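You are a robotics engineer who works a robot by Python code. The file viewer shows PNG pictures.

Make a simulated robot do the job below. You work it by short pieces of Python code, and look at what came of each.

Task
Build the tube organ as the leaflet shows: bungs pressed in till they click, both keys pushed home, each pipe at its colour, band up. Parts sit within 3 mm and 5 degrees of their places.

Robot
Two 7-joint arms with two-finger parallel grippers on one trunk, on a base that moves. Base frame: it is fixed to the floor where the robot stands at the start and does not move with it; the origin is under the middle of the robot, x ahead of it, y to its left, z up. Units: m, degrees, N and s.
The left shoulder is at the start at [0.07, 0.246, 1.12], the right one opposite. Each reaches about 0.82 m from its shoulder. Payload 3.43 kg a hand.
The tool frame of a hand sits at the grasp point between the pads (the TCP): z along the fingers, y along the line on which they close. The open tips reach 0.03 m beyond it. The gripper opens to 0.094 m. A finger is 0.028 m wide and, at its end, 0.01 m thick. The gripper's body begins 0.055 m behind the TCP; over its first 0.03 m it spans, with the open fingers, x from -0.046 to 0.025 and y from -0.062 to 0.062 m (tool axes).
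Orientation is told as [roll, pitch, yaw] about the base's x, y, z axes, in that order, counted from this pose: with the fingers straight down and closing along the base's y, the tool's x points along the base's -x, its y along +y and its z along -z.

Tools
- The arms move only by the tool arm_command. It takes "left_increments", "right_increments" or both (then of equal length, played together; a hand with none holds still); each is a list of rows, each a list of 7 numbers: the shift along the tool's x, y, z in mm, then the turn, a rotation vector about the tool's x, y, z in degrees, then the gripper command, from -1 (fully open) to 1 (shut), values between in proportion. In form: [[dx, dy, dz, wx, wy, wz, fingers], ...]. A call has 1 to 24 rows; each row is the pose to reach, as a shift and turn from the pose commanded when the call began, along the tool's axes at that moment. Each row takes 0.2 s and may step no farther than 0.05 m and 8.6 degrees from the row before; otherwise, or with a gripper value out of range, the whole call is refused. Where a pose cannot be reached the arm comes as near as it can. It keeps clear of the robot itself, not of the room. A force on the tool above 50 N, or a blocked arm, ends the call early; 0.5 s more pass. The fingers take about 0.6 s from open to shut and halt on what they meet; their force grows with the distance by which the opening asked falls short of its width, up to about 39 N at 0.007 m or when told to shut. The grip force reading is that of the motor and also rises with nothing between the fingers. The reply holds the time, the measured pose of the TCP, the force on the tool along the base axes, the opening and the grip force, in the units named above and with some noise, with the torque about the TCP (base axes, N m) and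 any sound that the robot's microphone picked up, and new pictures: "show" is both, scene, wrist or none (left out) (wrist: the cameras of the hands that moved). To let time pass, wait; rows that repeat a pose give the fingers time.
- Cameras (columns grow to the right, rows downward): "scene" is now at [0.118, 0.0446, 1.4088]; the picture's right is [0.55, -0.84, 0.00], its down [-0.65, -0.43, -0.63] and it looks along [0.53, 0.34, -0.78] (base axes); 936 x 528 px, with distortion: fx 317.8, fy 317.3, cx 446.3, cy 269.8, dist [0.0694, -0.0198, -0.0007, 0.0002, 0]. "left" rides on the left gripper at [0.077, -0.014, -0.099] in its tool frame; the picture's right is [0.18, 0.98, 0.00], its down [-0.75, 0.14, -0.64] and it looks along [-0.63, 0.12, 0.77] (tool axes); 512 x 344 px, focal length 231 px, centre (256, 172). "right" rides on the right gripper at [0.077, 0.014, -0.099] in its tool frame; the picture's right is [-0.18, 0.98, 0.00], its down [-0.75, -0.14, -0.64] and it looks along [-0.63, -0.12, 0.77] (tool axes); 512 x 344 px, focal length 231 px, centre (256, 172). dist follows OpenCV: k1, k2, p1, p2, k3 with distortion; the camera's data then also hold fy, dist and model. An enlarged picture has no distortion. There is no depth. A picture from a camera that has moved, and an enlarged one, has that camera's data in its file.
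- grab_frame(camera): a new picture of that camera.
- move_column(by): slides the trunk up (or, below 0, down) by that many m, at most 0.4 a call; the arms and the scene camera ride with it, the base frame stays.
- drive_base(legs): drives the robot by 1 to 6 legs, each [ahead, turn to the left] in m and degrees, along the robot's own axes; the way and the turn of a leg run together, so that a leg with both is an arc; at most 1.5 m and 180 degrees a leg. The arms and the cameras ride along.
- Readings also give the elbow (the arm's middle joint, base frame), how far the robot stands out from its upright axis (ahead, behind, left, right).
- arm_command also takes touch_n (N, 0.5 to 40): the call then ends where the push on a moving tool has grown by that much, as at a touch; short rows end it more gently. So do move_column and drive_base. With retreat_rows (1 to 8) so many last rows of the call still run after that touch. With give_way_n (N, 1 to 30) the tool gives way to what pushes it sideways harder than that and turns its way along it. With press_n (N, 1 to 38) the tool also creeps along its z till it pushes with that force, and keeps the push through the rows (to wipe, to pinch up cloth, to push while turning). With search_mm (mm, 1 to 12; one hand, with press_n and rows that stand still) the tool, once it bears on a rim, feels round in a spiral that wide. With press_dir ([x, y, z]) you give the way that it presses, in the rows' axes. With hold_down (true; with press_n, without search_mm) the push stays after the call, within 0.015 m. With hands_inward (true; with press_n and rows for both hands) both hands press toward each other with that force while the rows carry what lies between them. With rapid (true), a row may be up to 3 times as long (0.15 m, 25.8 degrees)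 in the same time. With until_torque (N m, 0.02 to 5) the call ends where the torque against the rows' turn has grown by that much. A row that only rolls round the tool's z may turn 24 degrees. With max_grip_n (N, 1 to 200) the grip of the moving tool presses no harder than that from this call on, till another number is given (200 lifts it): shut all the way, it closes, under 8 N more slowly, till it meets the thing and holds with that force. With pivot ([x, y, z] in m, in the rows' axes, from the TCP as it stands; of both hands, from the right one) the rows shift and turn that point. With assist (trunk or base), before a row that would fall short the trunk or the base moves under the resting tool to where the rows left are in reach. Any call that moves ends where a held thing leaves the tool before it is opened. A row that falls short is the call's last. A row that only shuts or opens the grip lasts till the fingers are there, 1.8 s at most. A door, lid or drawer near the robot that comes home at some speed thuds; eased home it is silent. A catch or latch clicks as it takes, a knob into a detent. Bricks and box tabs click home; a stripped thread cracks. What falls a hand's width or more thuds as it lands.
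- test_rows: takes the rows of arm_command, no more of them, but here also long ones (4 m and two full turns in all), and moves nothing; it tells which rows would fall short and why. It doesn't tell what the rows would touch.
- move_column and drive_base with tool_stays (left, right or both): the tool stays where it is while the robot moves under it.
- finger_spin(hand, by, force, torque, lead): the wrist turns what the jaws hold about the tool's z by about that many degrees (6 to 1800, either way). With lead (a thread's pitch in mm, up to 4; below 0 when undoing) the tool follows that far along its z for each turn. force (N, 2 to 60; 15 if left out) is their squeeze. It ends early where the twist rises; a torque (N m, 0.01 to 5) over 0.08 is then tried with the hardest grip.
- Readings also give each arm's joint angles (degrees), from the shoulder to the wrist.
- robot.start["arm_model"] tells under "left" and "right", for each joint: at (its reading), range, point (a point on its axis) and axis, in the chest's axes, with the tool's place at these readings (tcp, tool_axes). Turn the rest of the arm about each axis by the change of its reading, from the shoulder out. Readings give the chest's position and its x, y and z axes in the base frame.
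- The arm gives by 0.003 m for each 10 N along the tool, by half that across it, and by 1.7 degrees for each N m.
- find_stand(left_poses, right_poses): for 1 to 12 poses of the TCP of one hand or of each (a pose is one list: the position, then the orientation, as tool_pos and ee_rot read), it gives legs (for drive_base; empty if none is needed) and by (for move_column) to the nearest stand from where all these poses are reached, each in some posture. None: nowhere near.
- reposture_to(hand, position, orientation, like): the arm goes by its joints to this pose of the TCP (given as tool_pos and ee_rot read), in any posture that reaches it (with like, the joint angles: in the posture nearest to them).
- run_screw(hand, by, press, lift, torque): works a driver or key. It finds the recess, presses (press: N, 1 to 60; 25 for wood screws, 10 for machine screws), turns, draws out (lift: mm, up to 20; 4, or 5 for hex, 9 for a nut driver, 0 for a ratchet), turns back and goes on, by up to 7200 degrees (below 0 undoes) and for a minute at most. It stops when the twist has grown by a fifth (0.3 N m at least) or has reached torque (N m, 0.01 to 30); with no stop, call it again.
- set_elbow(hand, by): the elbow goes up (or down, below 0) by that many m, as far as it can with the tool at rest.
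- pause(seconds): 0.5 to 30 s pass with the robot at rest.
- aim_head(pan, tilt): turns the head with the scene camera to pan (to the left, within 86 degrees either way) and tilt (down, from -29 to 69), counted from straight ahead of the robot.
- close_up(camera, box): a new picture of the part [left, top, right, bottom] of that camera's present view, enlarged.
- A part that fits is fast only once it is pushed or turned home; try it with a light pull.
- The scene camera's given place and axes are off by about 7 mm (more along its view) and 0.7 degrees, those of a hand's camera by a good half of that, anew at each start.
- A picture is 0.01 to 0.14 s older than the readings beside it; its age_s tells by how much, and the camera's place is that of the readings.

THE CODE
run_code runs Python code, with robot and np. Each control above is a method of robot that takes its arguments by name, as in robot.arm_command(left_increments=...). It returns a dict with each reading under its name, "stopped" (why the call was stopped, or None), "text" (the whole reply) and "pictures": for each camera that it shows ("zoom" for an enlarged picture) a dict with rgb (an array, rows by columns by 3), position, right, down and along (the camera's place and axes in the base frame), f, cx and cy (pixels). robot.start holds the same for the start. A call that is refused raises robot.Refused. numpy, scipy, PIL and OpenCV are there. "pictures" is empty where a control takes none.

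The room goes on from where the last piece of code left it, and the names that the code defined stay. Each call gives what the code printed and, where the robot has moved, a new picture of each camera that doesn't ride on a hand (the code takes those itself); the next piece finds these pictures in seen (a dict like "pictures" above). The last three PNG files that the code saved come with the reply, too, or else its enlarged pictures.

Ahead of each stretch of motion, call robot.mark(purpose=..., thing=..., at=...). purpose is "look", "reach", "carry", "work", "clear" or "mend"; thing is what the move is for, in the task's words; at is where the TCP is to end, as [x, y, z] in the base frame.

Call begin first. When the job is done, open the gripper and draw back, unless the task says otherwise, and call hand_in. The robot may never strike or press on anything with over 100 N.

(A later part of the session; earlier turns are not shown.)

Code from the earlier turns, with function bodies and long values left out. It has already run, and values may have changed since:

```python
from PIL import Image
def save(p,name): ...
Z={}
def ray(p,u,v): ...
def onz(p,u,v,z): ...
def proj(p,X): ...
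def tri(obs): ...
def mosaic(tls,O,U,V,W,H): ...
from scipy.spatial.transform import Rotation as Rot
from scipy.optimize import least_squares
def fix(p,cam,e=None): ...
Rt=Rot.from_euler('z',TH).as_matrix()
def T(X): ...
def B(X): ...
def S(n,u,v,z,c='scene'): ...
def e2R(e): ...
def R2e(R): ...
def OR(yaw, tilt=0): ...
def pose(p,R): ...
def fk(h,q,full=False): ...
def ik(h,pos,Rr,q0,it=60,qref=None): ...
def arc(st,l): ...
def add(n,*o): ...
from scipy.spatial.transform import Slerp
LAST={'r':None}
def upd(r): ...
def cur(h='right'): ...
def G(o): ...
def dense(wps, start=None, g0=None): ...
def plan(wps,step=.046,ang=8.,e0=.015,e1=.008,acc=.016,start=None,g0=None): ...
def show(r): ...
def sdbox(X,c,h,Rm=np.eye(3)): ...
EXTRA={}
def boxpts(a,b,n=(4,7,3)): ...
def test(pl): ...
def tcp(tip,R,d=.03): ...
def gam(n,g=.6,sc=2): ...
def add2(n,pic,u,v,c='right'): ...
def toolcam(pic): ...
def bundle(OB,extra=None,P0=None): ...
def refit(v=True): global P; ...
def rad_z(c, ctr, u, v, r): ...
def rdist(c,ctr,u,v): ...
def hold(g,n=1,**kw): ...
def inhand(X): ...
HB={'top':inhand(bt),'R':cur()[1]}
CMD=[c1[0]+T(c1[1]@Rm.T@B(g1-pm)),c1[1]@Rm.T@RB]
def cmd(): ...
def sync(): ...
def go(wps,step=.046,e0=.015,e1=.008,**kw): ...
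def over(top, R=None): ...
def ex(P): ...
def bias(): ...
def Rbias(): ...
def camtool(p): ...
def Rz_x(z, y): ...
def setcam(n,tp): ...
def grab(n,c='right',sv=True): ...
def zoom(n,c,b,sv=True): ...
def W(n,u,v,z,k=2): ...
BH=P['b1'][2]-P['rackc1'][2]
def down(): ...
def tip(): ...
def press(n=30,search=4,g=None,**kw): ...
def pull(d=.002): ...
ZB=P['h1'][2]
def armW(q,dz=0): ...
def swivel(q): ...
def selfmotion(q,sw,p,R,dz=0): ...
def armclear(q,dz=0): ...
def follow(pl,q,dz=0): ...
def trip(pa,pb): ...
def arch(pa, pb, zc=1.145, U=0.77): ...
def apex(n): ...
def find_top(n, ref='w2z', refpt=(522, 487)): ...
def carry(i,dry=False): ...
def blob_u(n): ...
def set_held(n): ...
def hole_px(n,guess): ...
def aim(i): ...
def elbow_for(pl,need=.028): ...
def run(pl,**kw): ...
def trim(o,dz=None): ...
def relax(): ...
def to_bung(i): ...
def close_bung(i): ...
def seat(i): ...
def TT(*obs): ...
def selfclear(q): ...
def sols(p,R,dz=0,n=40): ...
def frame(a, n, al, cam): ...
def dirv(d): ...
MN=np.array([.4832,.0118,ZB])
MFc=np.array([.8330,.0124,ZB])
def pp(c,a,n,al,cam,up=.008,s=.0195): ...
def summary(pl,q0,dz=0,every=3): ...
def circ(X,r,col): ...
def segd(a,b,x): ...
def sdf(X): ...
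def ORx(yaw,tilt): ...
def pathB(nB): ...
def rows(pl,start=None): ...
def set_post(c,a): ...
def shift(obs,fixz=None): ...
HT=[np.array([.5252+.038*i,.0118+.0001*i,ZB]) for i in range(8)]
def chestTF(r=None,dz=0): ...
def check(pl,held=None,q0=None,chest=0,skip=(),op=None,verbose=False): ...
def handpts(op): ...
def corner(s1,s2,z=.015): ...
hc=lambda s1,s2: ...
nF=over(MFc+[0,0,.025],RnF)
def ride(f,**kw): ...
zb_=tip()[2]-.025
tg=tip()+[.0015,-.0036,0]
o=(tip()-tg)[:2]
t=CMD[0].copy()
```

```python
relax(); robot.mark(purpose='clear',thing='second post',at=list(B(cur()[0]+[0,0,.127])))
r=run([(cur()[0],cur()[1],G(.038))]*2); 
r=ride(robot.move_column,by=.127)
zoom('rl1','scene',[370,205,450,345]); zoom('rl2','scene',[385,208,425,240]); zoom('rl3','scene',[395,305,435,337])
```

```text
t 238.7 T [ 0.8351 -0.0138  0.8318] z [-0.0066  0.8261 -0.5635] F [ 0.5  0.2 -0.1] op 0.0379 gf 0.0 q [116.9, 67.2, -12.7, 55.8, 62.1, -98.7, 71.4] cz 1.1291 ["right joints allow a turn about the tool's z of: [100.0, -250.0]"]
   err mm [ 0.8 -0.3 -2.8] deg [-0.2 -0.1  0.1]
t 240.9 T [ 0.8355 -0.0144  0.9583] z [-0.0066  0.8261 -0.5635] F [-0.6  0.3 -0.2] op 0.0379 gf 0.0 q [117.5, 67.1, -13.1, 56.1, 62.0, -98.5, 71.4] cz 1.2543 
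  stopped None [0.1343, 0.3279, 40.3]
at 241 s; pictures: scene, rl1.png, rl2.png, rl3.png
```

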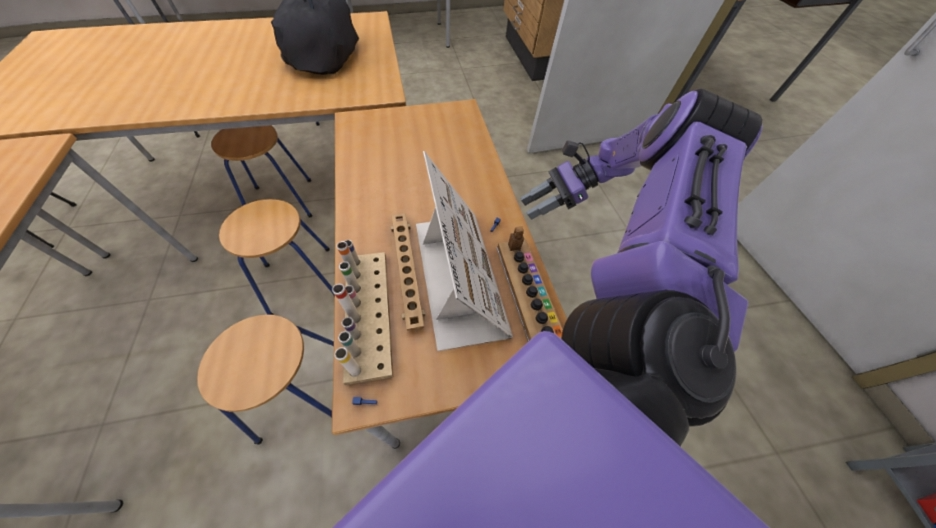

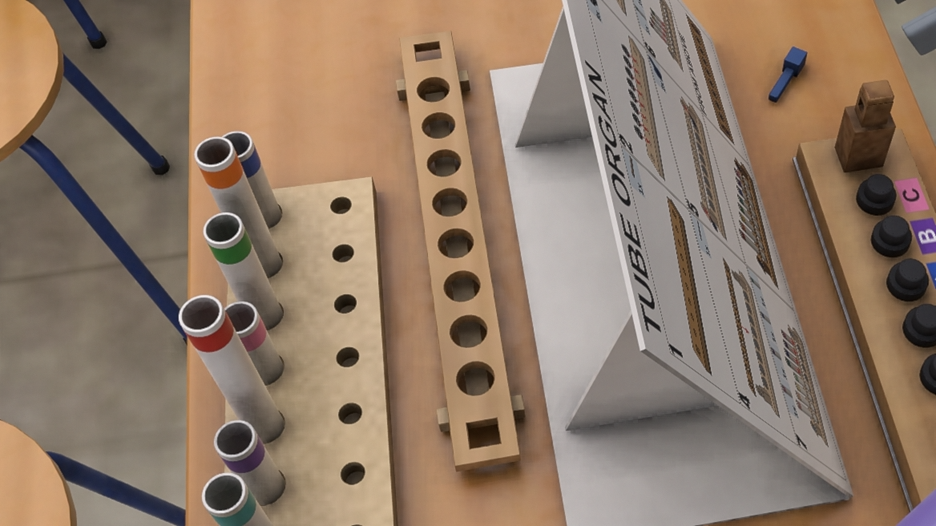

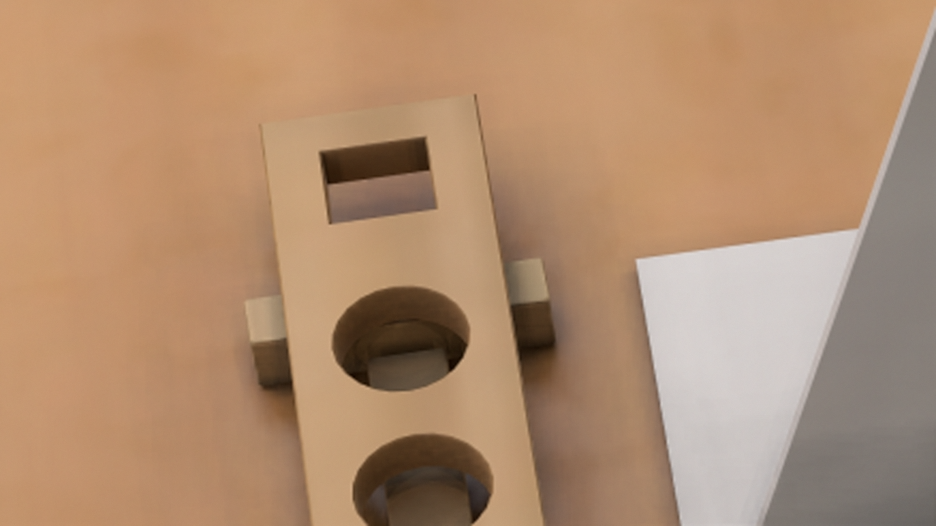

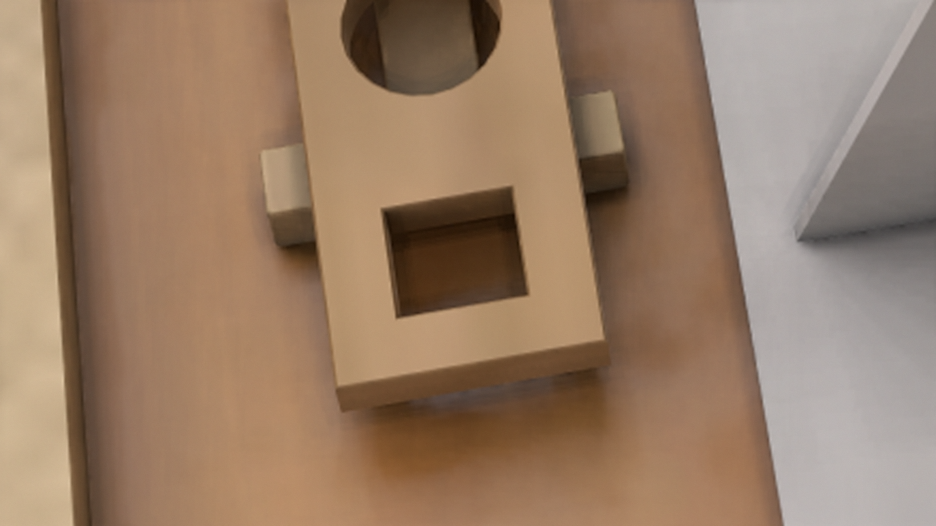

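```python
zr=.786
nr=[S('rl3',u,v,zr) for u,v in[(382,208),(513,185),(528,295),(397,319)]]; fr=[S('rl2',u,v,zr) for u,v in[(319,151),(428,136),(438,209),(329,224)]]
print(nr,fr); n0,f0=np.mean(nr,0),np.mean(fr,0); d=f0-n0; print(n0,f0,np.linalg.norm(d),np.degrees(np.arctan2(d[1],d[0])))
print([S('rl3',u,v,zr) for u,v in[(336,387),(606,340)]],[S('rl3',u,v,z) for z in(.778,.776) for u,v in[(342,412)]])
print('holes',[S('rl1',u,v,zr) for u,v in[(475.5,378),(468.5,330.5),(462,286),(456,243),(449.5,202),(444,163),(438.5,125),(433,89)]], S('rl2',332,340,zr)-S('rl2',470,337,zr))
RC=(n0+f0)/2; yawR=np.degrees(np.arctan2(d[1],d[0])); RR_=OR(yawR,0); gR=np.array([RC[0],RC[1],.772+.03])
EXTRA['postF']=(np.array([.8335,.0118,.827]),np.array([.013,.016,.04]))
p0,Rc=cmd()
plR=plan([([.83,.10,1.04],OR(-62,-32),G(.066),.08),([.80,.25,1.135],OR(-28,-8),None,.07),([.82,.345,1.05],OR(-3,0),None,.07),(gR+[0,.006,.13],RR_,None,.04),(gR+[0,0,.075],RR_,None)],start=cmd())
full=plR+plan([(gR,RR_,None)],start=plR[-1][:2],g0=G(.066)); check(full); summary(full,LAST['r']['right_joint angles'],every=2); print(test(full))
```

```text
[array([0.6638, 0.3391, 0.786 ]), array([0.6641, 0.3175, 0.786 ]), array([0.6445, 0.3176, 0.786 ]), array([0.6441, 0.3389, 0.786 ])] [array([1.0136, 0.3428, 0.786 ]), array([1.0138, 0.3208, 0.786 ]), array([0.994 , 0.3209, 0.786 ]), array([0.9939, 0.3426, 0.786 ])]
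[0.6541 0.3283 0.786 ] [1.0038 0.3318 0.786 ] 0.34972689517684047 0.5748721510223807
[array([0.6342, 0.3499, 0.786 ]), array([0.6345, 0.3062, 0.786 ])] [array([0.6332, 0.3499, 0.778 ]), array([0.634, 0.35 , 0.776])]
holes [array([0.6961, 0.3287, 0.786 ]), array([0.7344, 0.3291, 0.786 ]), array([0.772 , 0.3295, 0.786 ]), array([0.81  , 0.3297, 0.786 ]), array([0.8481, 0.3305, 0.786 ]), array([0.8858, 0.3307, 0.786 ]), array([0.9242, 0.3311, 0.786 ]), array([0.9623, 0.3317, 0.786 ])] [ 0.004   0.0266 -0.    ]
23 rows; close: {'leaf': (0.028, 12), 'table': (0.011, 22), 'arm-leaf': (0.015, 22)} d 0.469 0.568 ikerr 0.0001 qend [ 96.   1.  -8.  64.  24. -39.  26.] maxdq 7.0
0 [ 0.8343 -0.0021  0.9694] [125.  64. -19.  61.  59. -96.  69.] sw 13 leaf 0.256 self 0.2 e 0.0
2 [0.8324 0.042  0.9999] [133.  51. -27.  72.  53. -89.  64.] sw 8 leaf 0.259 self 0.181 e 0.0
4 [0.8285 0.0919 1.0337] [137.  37. -29.  80.  48. -84.  61.] sw 3 leaf 0.235 self 0.154 e 0.0
6 [0.8208 0.145  1.0684] [142.  24. -27.  88.  43. -78.  57.] sw 0 leaf 0.206 self 0.128 e 0.0
8 [0.81   0.2008 1.1034] [146.  12. -23.  93.  38. -74.  54.] sw -4 leaf 0.208 self 0.102 e 0.0
10 [0.8054 0.2549 1.1143] [146.   2. -18.  94.  34. -70.  51.] sw -8 leaf 0.212 self 0.078 e 0.0
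12 [0.8131 0.3116 1.0782] [140.  -2. -12.  91.  30. -62.  42.] sw -9 leaf 0.187 self 0.063 e 0.0
14 [0.8229 0.3406 1.0092] [129.  -3.  -9.  86.  26. -52.  34.] sw -9 leaf 0.135 self 0.057 e 0.0
16 [0.8287 0.3348 0.9222] [117.  -1.  -8.  79.  24. -44.  28.] sw -8 leaf 0.061 self 0.066 e 0.0
18 [0.829 0.33  0.877] [110.   0.  -8.  75.  24. -41.  27.] sw -8 leaf 0.03 self 0.072 e 0.0
20 [0.829  0.33   0.8344] [102.   1.  -8.  69.  24. -39.  26.] sw -8 leaf 0.018 self 0.076 e 0.0
22 [0.829 0.33  0.802] [ 96.   1.  -8.  64.  24. -39.  26.] sw -8 leaf 0.01 self 0.077 e 0.0
every row is in reach
at 241 s; pictures: scene
```

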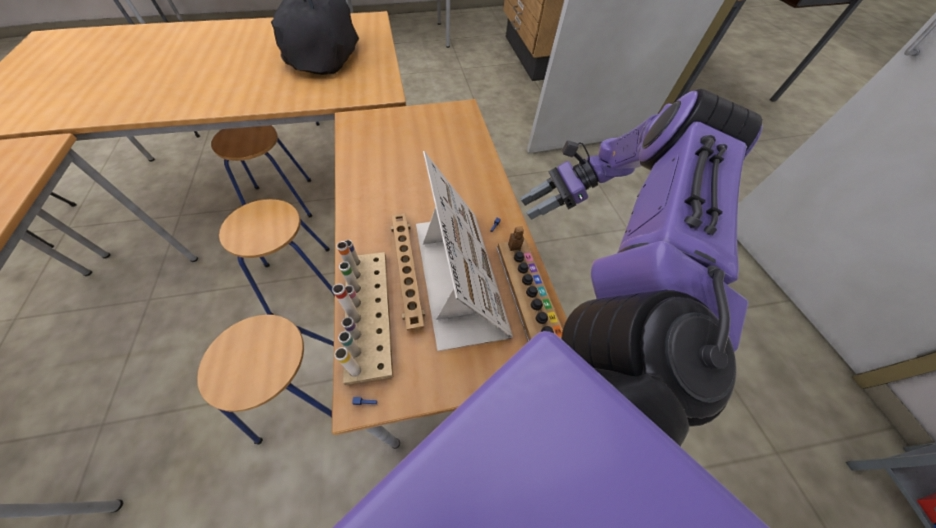

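```python
robot.mark(purpose='reach',thing='rail',at=list(B(gR)))
r=run(plR); summary(plan([(gR,RR_,None)],start=cmd()),r['right_joint angles'],every=1)
grab('r1'); 
c=fix(Z['r1'],'right'); RH=[n0+(f0-n0)/np.linalg.norm(f0-n0)*(.042+.038*i) for i in range(8)]; print([(proj(c,B(h))*2).round() for h in RH[2:]])
```

```text
t 245.4 T [0.8316 0.3299 0.8745] z [ 0.0001 -0.007  -1.    ] F [-0.1 -0.3  0.4] op 0.066 gf 0.0 q [108.3, 0.9, -7.6, 73.4, 22.2, -41.4, 27.8] cz 1.2583 ["right joints allow a turn about the tool's z of: [160.0, -250.0]"]
   err mm [ 2.6 -0.1 -2.5] deg [-0.4 -0.  -0.1]
0 [0.829  0.33   0.8603] [106.   1.  -7.  73.  22. -40.  27.] sw -7 leaf 0.024 self 0.075 e 0.0
1 [0.829  0.33   0.8344] [101.   1.  -7.  69.  22. -39.  27.] sw -7 leaf 0.018 self 0.077 e 0.0
2 [0.829  0.33   0.8132] [ 98.   1.  -7.  65.  22. -39.  27.] sw -7 leaf 0.013 self 0.078 e 0.0
3 [0.829 0.33  0.802] [ 95.   2.  -7.  63.  22. -38.  27.] sw -8 leaf 0.009 self 0.078 e 0.0
[array([473.,  32.]), array([496., 148.]), array([513., 237.]), array([527., 306.]), array([538., 363.]), array([547., 409.])]
at 245 s; pictures: scene, r1.png
```

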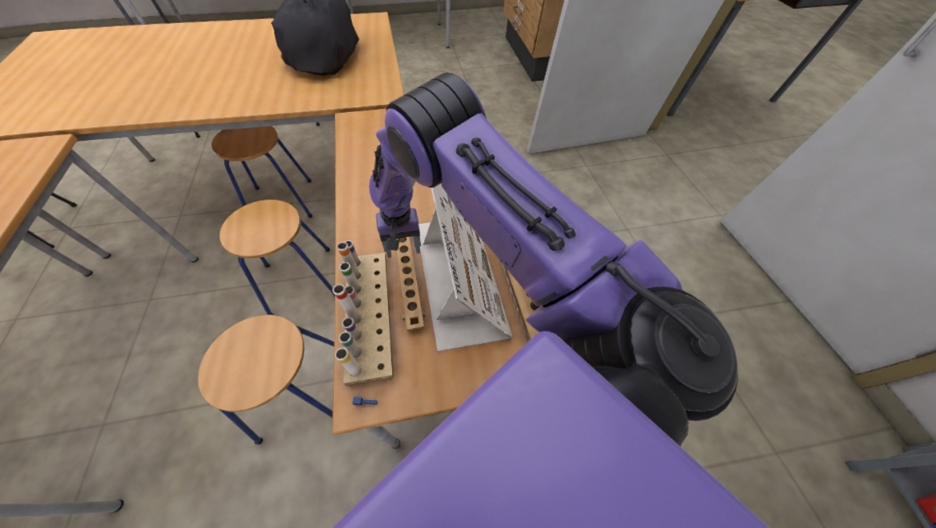

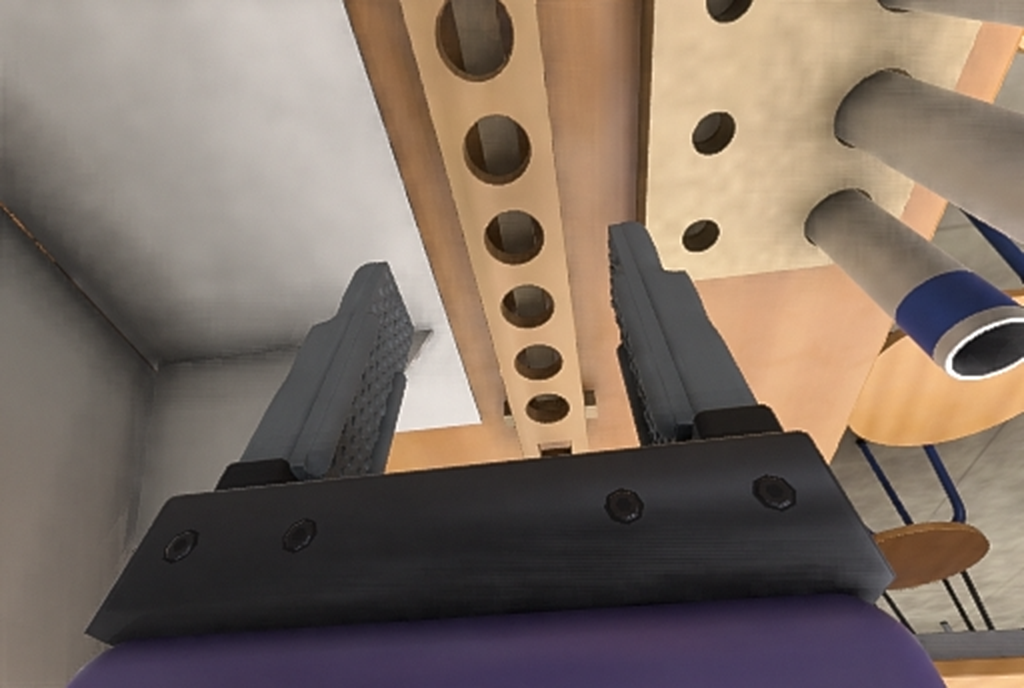

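```python
CMD[0]=CMD[0]+bias()*.7; CMD[1]=Slerp([0,1],Rot.from_matrix([CMD[1],cur()[1]]))(.8).as_matrix()
r=go([(gR+[0,0,.001],RR_,None)],e1=.004); print(cur()[0]-gR,armclear(np.array(r['right_joint angles'])))
r=hold(1.0,3)
grab('r2'); zoom('r2z','right',[150,10,370,240],False); gam('r2z')
```

```text
t 246.7 T [0.8292 0.3294 0.8027] z [-0.      0.0017 -1.    ] F [ 0.2 -0.1  0.6] op 0.066 gf 0.1 q [95.8, 1.8, -6.6, 63.4, 21.8, -38.2, 27.0] cz 1.2584 ["right joints allow a turn about the tool's z of: [160.0, -240.0]"]
   err mm [ 0.2 -0.6 -0.3] deg [ 0.1  0.  -0. ]
[ 0.0002 -0.0006  0.0007] 0.008989854261852684
t 247.6 T [0.829  0.3295 0.8026] z [-0.      0.0017 -1.    ] F [-1.  -0.1  0.6] op 0.0435 gf 38.5 q [95.8, 1.9, -6.6, 63.4, 21.8, -38.1, 26.9] cz 1.2584 ["right joints allow a turn about the tool's z of: [160.0, -240.0]"]
at 248 s; pictures: scene, r2.png, r2z.png
```

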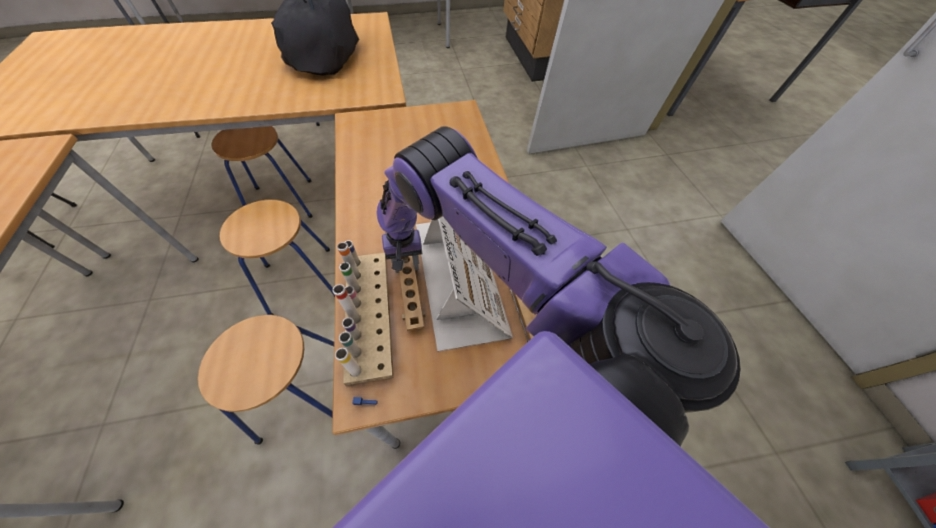

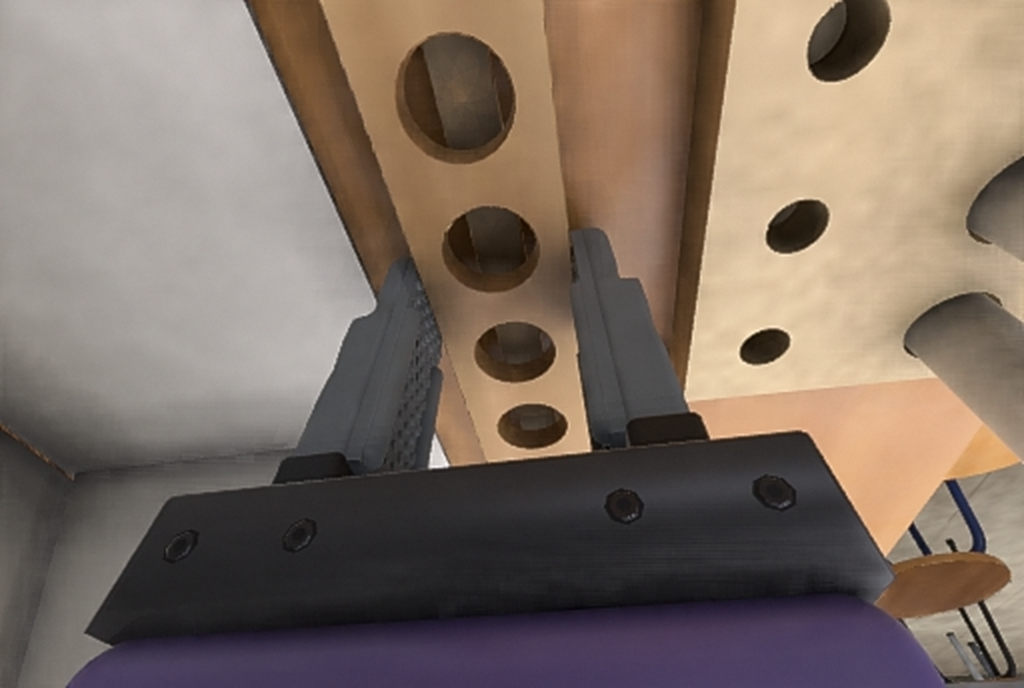

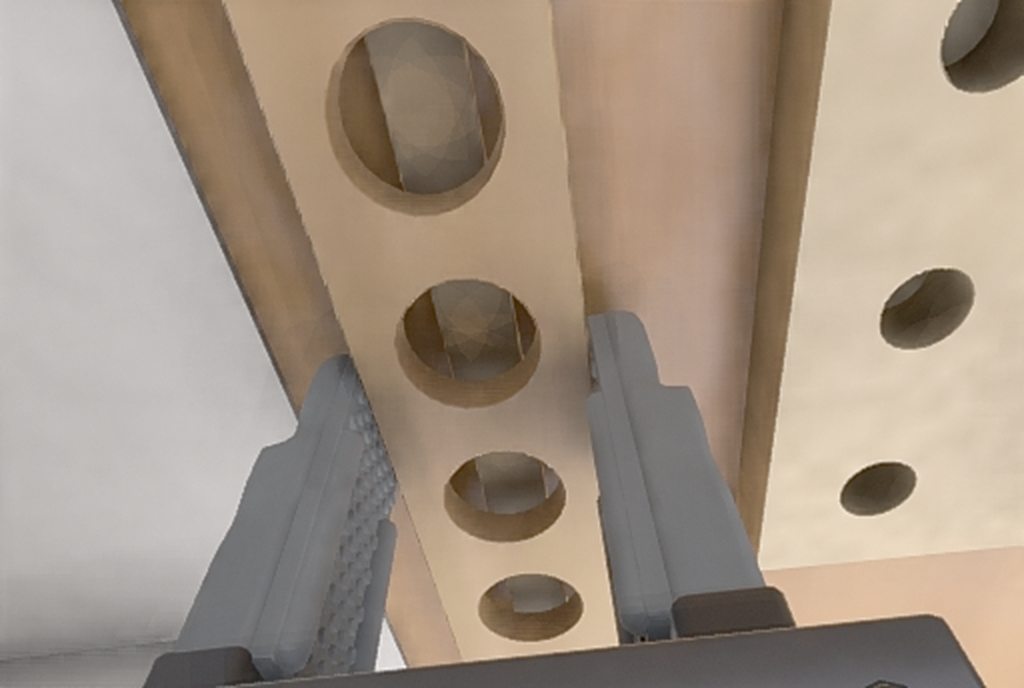

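```python
from scipy.ndimage import map_coordinates,gaussian_filter1d
def fit_circle(n,ctr,r,cam='right',w=.0022,angs=np.linspace(0,360,72,endpoint=False),sign=0,fixr=False):
    c=fix(Z[n],cam); im=Z[n]['rgb'].astype(float).mean(2); ctr=np.array(ctr,float)
    for it in range(2):
        rs=np.linspace(r-w,r+w,45); pts=[]
        for a in np.radians(angs):
            X=ctr+np.c_[rs*np.cos(a),rs*np.sin(a),0*rs]; uv=proj(c,B(X))-.5
            if uv.min()<0 or uv[:,0].max()>im.shape[1]-1 or uv[:,1].max()>im.shape[0]-1: continue
            pr=map_coordinates(im,[uv[:,1],uv[:,0]],order=1); g=gaussian_filter1d(pr,2,order=1); g=np.abs(g) if sign==0 else sign*g
            k=np.argmax(g[2:-2])+2; pts.append(X[k,:2])
        pts=np.array(pts); f=least_squares(lambda x:np.linalg.norm(pts-x[:2],axis=1)-(r if fixr else x[2]),[*ctr[:2],r],loss='cauchy',f_scale=.0002,x_scale=.001)
        ctr[:2]=f.x[:2]; r=r if fixr else f.x[2]; w=w*.6
    return ctr,r,float(np.median(np.abs(f.fun)))
for z in(.785,.787):
    cs=[fit_circle('r2z',W('r2z',u,v,z),.0135,sign=1) for u,v in[(416,120),(468,346),(505,497),(531,607)]]
    X=np.array([c_[0] for c_ in cs]); k=np.polyfit(np.arange(4),X,1); print(z,X,[round(c_[1],4) for c_ in cs],'pitch',k[0],np.degrees(np.arctan2(k[0][1],k[0][0])))
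print(np.degrees(np.arctan2(*(-T(cur()[1][:,0]))[[1,0]])))
```

```text
0.785 [[0.7752 0.3291 0.785 ]
 [0.8133 0.3295 0.785 ]
 [0.8513 0.3301 0.785 ]
 [0.8892 0.3306 0.785 ]] [np.float64(0.0134), np.float64(0.0133), np.float64(0.0134), np.float64(0.0134)] pitch [ 0.038   0.0005 -0.    ] 0.7420248555364365
0.787 [[0.7748 0.3294 0.787 ]
 [0.8122 0.3298 0.787 ]
 [0.8495 0.3304 0.787 ]
 [0.8868 0.3308 0.787 ]] [np.float64(0.0132), np.float64(0.0131), np.float64(0.0131), np.float64(0.0131)] pitch [ 0.0373  0.0005 -0.    ] 0.7418270455222509
0.5528514945673633
at 248 s; pictures: none, as the robot has not moved
```

```python
rc=np.array([.7752+.057,.3298,.785]); HB['top']=inhand(rc); HB['A']=cur()[1].T@Rt@Rot.from_euler('z',.742,degrees=True).as_matrix()
BY=np.degrees(np.arctan2(MFc[1]-MN[1],MFc[0]-MN[0])); print(BY)
RpR=Rt@Rot.from_euler('z',BY,degrees=True).as_matrix()@HB['A'].T; MC=(MN+MFc)/2
hv=over(MC+[0,0,.08+.009+.014],RpR); p0=cmd()[0]; print(hv)
held=np.array([HB['top']+HB['A']@x for x in boxpts([-.196,-.022,-.009],[.196,.022,0],(12,2,2))])
plR=plan([(p0+[0,.002,.05],cmd()[1],None,.03),([.82,.35,1.07],RpR,None,.07),([.80,.25,1.135],RpR,None,.07),([.74,.05,1.02],RpR,None,.08),(hv+[0,0,.035],RpR,None,.03),(hv,RpR,None)],start=cmd(),e0=.008,e1=.006)
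check(plR,op=.044,held=held); print(test(plR))
robot.mark(purpose='carry',thing='rail onto the posts',at=list(B(hv-[0,0,.044])))
r=run(plR); print(tip()-MC,swivel(r['right_joint angles']))
grab('r3'); zoom('r3z','right',[150,10,370,240],False); gam('r3z'); zoom('r3s','scene',[490,195,590,345])
```

```text
0.09827739849486114
[0.6549 0.0118 0.9074]
19 rows; close: {'leaf': (0.033, 1), 'table': (0.027, 0), 'postN': (0.016, 18), 'postF': (0.015, 18), 'arm-leaf': (0.019, 0)} d 0.33 0.557 ikerr 0.0 qend [146.  37. -41. 125.  -6.  -7. -13.] maxdq 8.0
every row is in reach
t 252.0 T [0.6538 0.012  0.9073] z [-0.0035  0.0052 -1.    ] F [-0.8 -0.6 -0.8] op 0.0435 gf 38.9 q [146.3, 37.3, -40.9, 125.4, -4.6, -7.3, -14.5] cz 1.2579 ["right joints allow a turn about the tool's z of: [250.0, -220.0]"]
   err mm [-1.1  0.2 -0.1] deg [ 0.2  0.2 -0.1]
[-0.0011  0.0002  0.1029] 1.1668731365857457
at 252 s; pictures: scene, r3.png, r3z.png, r3s.png
```

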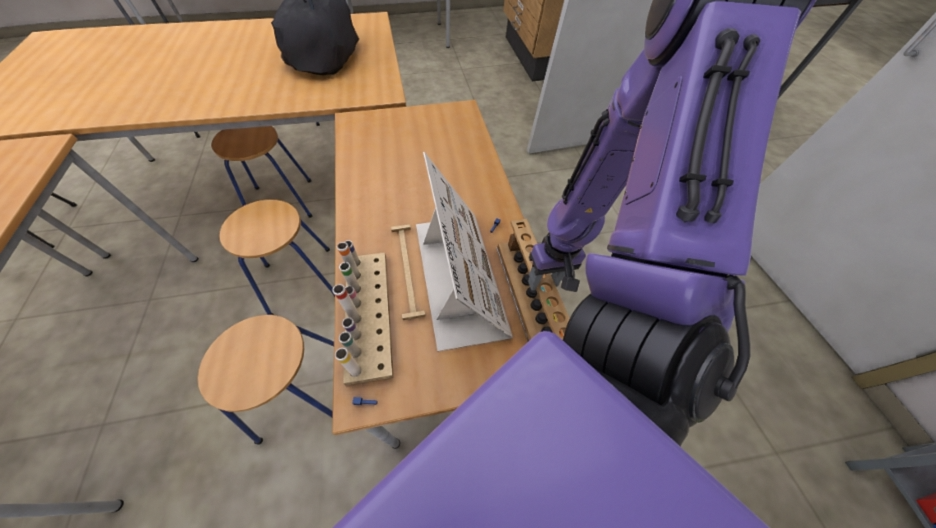

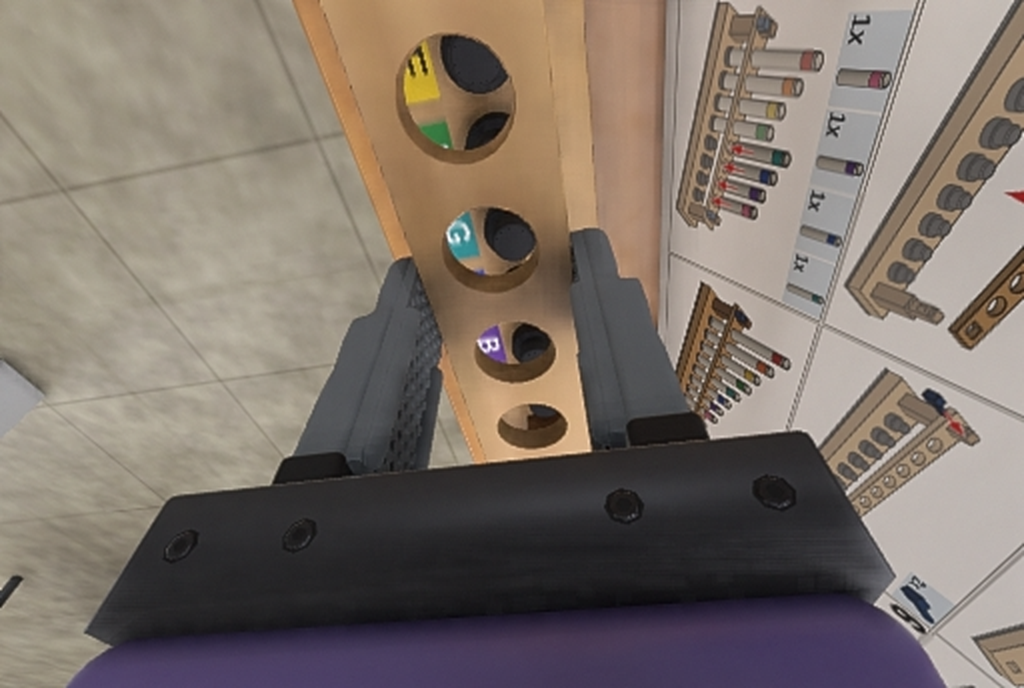

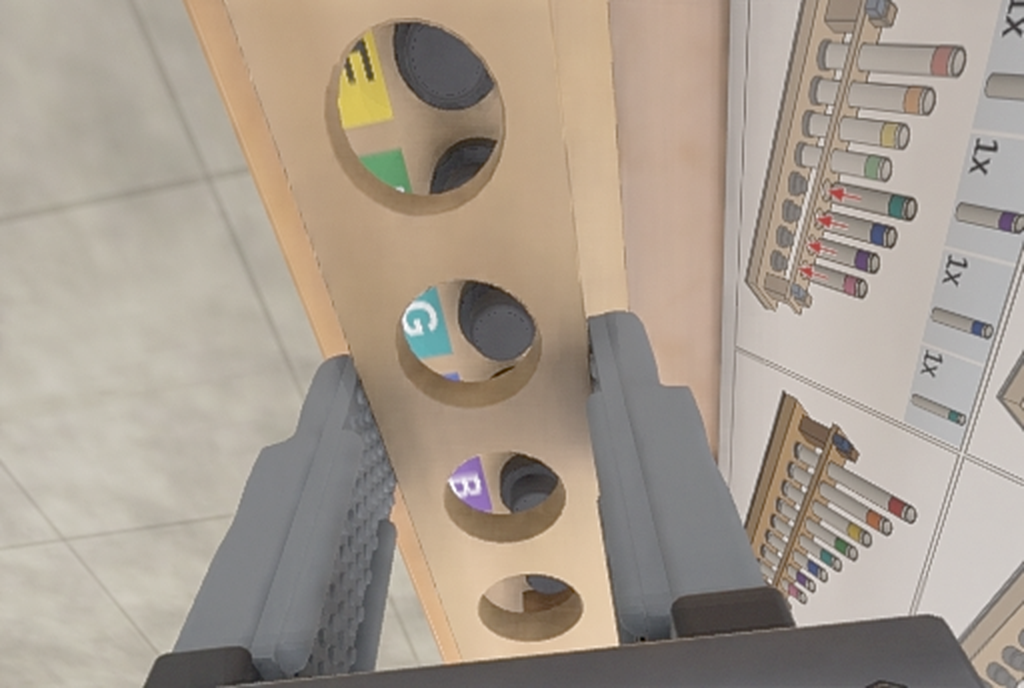

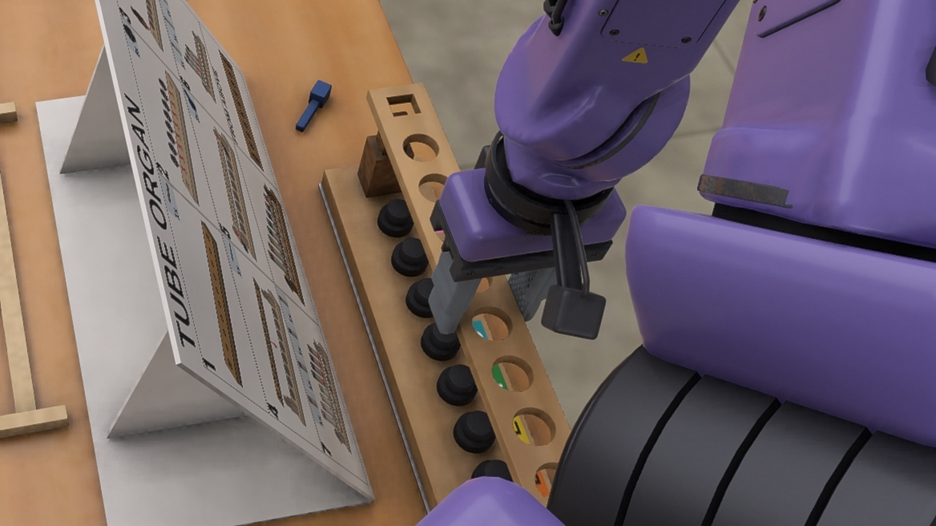

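```python
zoom('r3a','scene',[500,212,548,262]); zoom('r3b','scene',[520,275,585,340])
zt=tip()[2]; print('rail top z',zt, 'yaw',np.degrees(np.arctan2(*T(cur()[1]@HB['A'][:,0])[[1,0]])))
for i in(2,4): print('hand bung',i,fit_circle('r3z',W('r3z',*{2:(440,62),4:(500,334)}[i],ZB+BH),.0082,w=.001)[0]-HT[i],W('r3z',*{2:(440,62),4:(500,334)}[i],ZB+BH)-HT[i])
print('edge',W('r3z',608,2,ZB),W('r3z',627,300,ZB))
print('labels',[W('r3z',u,v,ZB) for u,v in[(393,120),(401,148),(453,353),(493,508)]], [W('hv3',u,v,ZB) for u,v in[(648,163),(580,175),(327,220),(264,231),(26,274)]])
print('rail in hand now',[fit_circle('r3z',W('r3z',u,v,zt),.0134,sign=1)[0] for u,v in[(416,120),(531,607)]])
```

```text
rail top z 0.8896899353945966 yaw 0.04199999239153084
hand bung 2 [ 0.0035 -0.0025  0.021 ] [ 0.0026 -0.0022  0.021 ]
hand bung 4 [ 0.0022 -0.001   0.021 ] [ 0.0015 -0.0011  0.021 ]
edge [0.6014 0.0536 0.7868] [0.6849 0.0533 0.7868]
labels [array([ 0.6182, -0.0087,  0.7868]), array([ 0.6257, -0.0084,  0.7868]), array([ 0.6939, -0.0084,  0.7868]), array([ 0.7688, -0.0081,  0.7868])] [array([ 0.6171, -0.0079,  0.7868]), array([ 0.625 , -0.008 ,  0.7868]), array([ 0.6553, -0.0079,  0.7868]), array([ 0.663 , -0.008 ,  0.7868]), array([ 0.6933, -0.0079,  0.7868])]
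rail in hand now [array([0.6001, 0.0123, 0.8897]), array([0.7138, 0.0123, 0.8897])]
at 252 s; pictures: r3a.png, r3b.png
```

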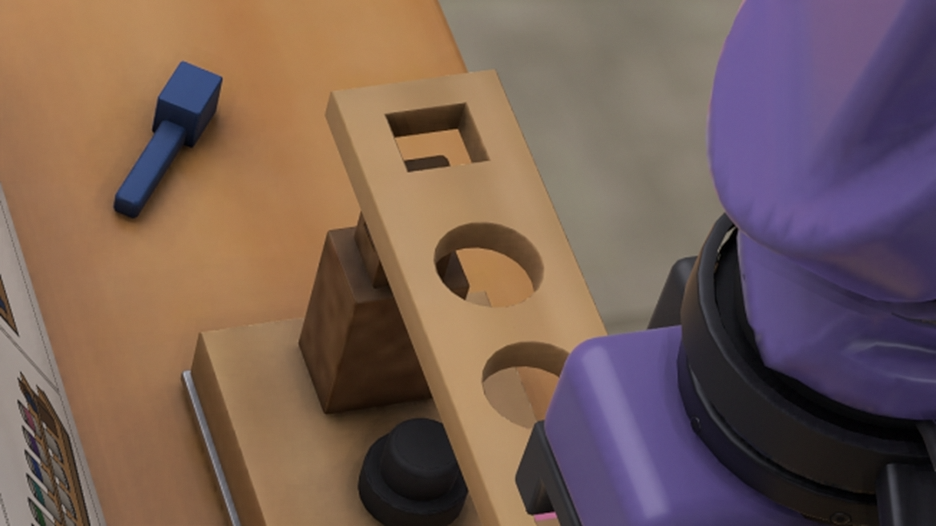

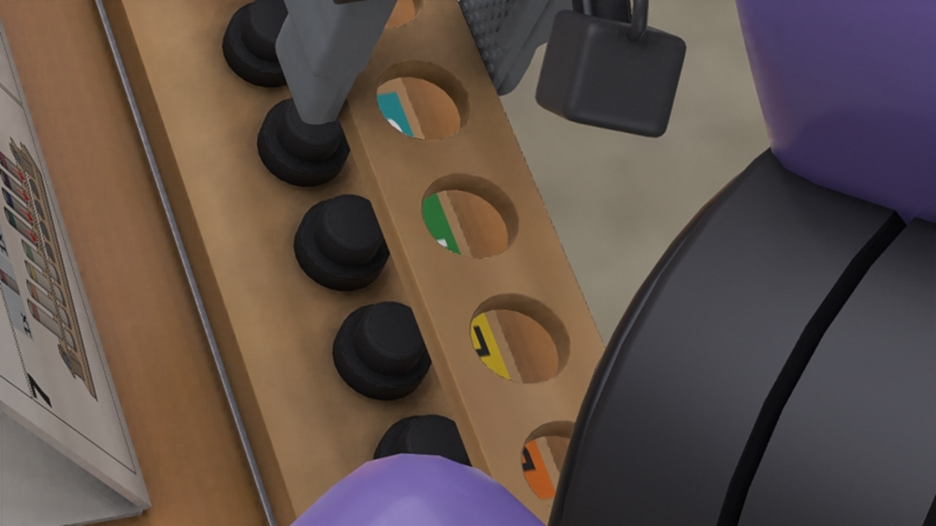

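```python
for z in(zt-.002,zt,zt+.002):
    sq=np.mean([S('r3a',u,v,z) for u,v in[(385,114),(466,102),(490,161),(408,173)]],0)
    hs=[fit_circle('r3b',S('r3b',u,v,z),.0134,cam='scene',w=.0012)[0] for u,v in[(520,339),(470,216),(423,100)]]; h8=fit_circle('r3a',S('r3a',489,265,z),.0134,cam='scene',w=.0012)[0]
    print(z,'sq',sq,'h8',h8,'h2-4',hs,'len',sq[0]-hs[0][0],'want',.35-.08, 'yaw',np.degrees(np.arctan2(sq[1]-hs[0][1],sq[0]-hs[0][0])))
print('post base',S('r3a',299,345,ZB),S('r3a',325,413,ZB),'shoulder',S('r3a',329,231,ZB+.05),S('r3a',356,298,ZB+.05))
print('bungs',S('r3a',419,446,ZB+BH),S('r3b',351,217,ZB+BH),S('r3b',393,327,ZB+BH))
print('board edge',S('r3a',201,333,ZB),S('r3a',271,526,ZB),S('r3b',124,0,ZB),S('r3b',295,497,ZB))
print('rail edge',S('r3a',332,91,zt),S('r3a',497,70,zt),S('r3b',459,0,zt),S('r3b',603,344,zt))
```

```text
0.8876899353945966 sq [0.8319 0.0112 0.8877] h8 [0.7899 0.011  0.8877] h2-4 [array([0.5611, 0.0101, 0.8877]), array([0.5993, 0.0105, 0.8877]), array([0.6374, 0.0105, 0.8877])] len 0.2708135642469285 want 0.26999999999999996 yaw 0.22113109289055322
0.8896899353945966 sq [0.8303 0.0121 0.8897] h8 [0.7884 0.012  0.8897] h2-4 [array([0.5604, 0.011 , 0.8897]), array([0.5984, 0.0114, 0.8897]), array([0.6364, 0.0114, 0.8897])] len 0.2699803926719313 want 0.26999999999999996 yaw 0.2218098116860331
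0.8916899353945966 sq [0.8287 0.013  0.8917] h8 [0.7869 0.0129 0.8917] h2-4 [array([0.5596, 0.012 , 0.8917]), array([0.5975, 0.0123, 0.8917]), array([0.6354, 0.0123, 0.8917])] len 0.2691465657496409 want 0.26999999999999996 yaw 0.221370532573942
post base [0.8457 0.0267 0.7868] [0.8216 0.0263 0.7868] shoulder [0.846  0.0267 0.8368] [0.8227 0.0261 0.8368]
bungs [0.7923 0.0124 0.8078] [0.6408 0.0112 0.8078] [0.6022 0.0109 0.8078]
board edge [0.8547 0.0528 0.7868] [0.7875 0.0515 0.7868] [0.7436 0.0518 0.7868] [0.5618 0.0509 0.7868]
rail edge [0.8501 0.0339 0.8897] [ 0.8495 -0.0099  0.8897] [ 0.667  -0.0107  0.8897] [ 0.5547 -0.0105  0.8897]
at 252 s; pictures: none, as the robot has not moved
```

```python
tg=tip()+[.0033,-.0007,0]; Rtg=cur()[1]
r=go([(CMD[0]+[.0033,-.0007,-.010],Rot.from_rotvec(B(np.radians([0,-.15,.08]))).as_matrix()@CMD[1],None)],e1=.004); print(tip()-tg,np.degrees(T(Rot.from_matrix(cur()[1]@HB['A']@Rt.T).as_rotvec())))
zoom('r4a','scene',[500,212,548,262])
```

```text
t 252.8 T [0.6565 0.0105 0.8953] z [ 0.007   0.0052 -1.    ] F [-0.7  0.2 -1. ] op 0.0435 gf 38.6 q [143.7, 38.9, -39.4, 123.9, -5.1, -5.7, -14.8] cz 1.2579 ["right joints allow a turn about the tool's z of: [250.0, -220.0]"]
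   err mm [-1.7 -0.6 -2.1] deg [ 0.2 -0.3 -0. ]
[-0.0004 -0.0008 -0.012 ] [ 0.1992 -0.4004  0.1427]
at 253 s; pictures: scene, r4a.png
```

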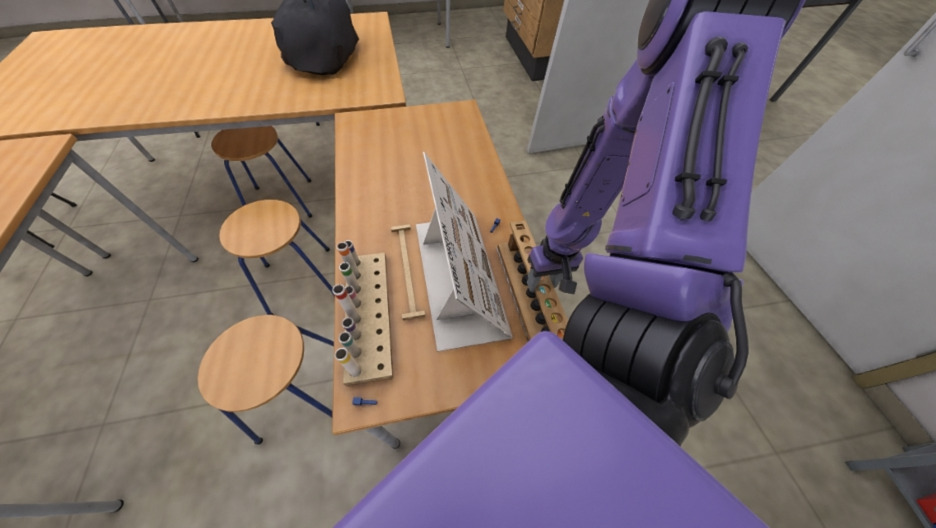

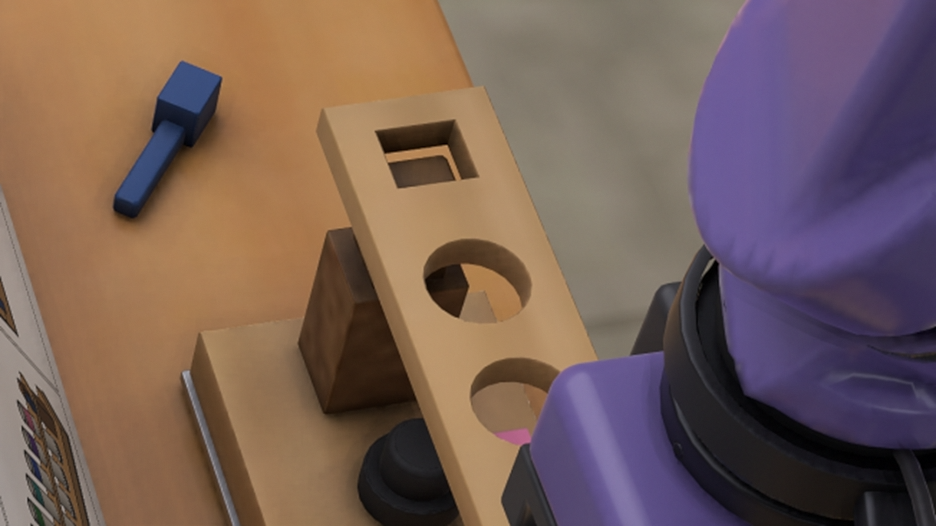

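```python
t=CMD[0]+[.0004,.0005,0]; Rr=Rot.from_rotvec(B(np.radians([-.1,.25,0]))).as_matrix()@CMD[1]
r=run([(t+[0,0,-.003*k],Rr,1.0) for k in range(1,14)],touch_n=4); print(tip()-tg,tip()[2]-ZB,T(r['right_wrist_torque']))
zoom('r5a','scene',[500,212,548,262])
```

```text
t 255.7 T [0.6581 0.012  0.8649] z [ 0.      0.0035 -1.    ] F [-0.3  0.1  0.1] op 0.0435 gf 39.0 q [136.4, 42.2, -34.7, 120.1, -5.7, -2.8, -15.1] cz 1.2578 ["right joints allow a turn about the tool's z of: [260.0, -230.0]", "stopped in row 12 (right hand): the force on the tool changed by as much as was asked; the commanded pose now lies on the row's line, as far along as the tool got"]
   err mm [-0.5  0.4  6.5] deg [ 0.2 -0.1 -0.1]
[ 0.001   0.0007 -0.0424] 0.060478640475085554 [0.0036 0.0197 0.01  ]
at 256 s; pictures: scene, r5a.png
```

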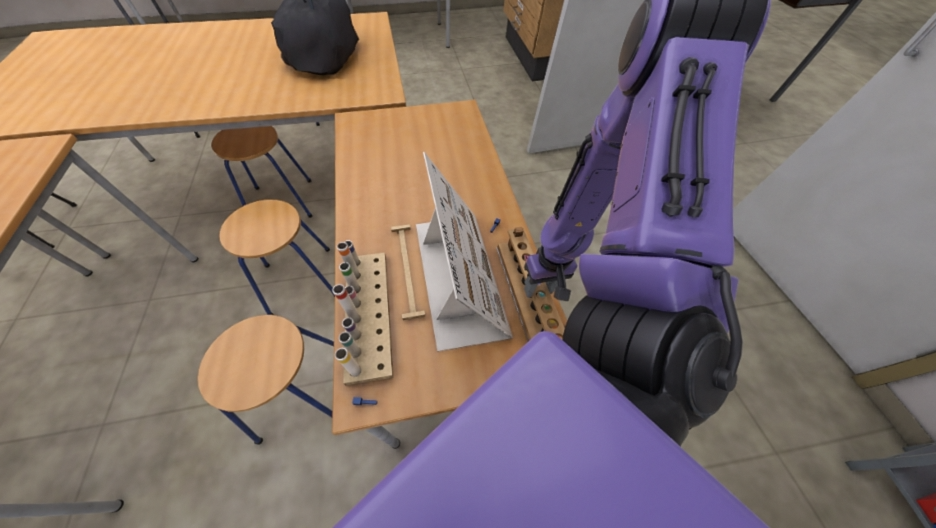

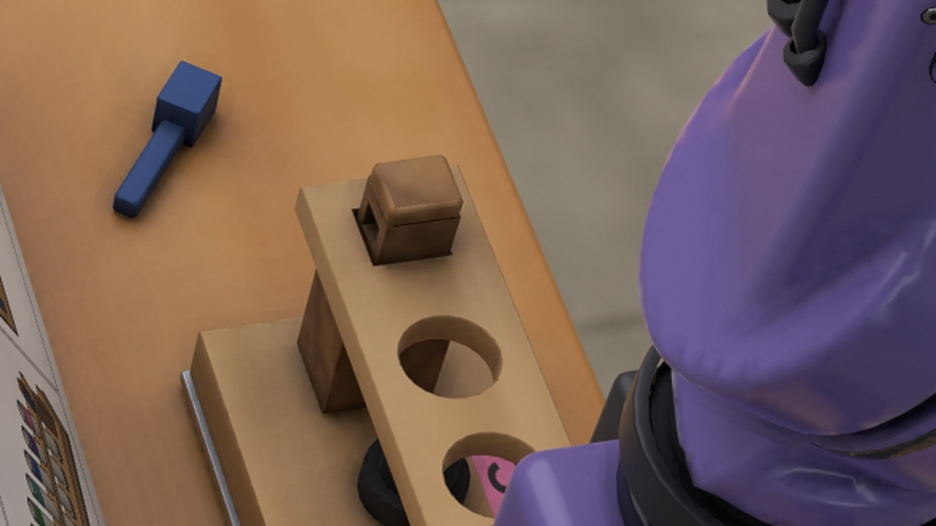

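```python
RAILSEAT=(tip(),cur())
zoom('kf','scene',[485,212,508,236]); zoom('kn','scene',[346,390,384,411])
im=Z['w9z']['rgb'][160:260,40:220]; Image.fromarray(im).resize((1080,600),Image.LANCZOS).save('kf2.png')
```

```text
at 256 s; pictures: kf.png, kn.png, kf2.png
```

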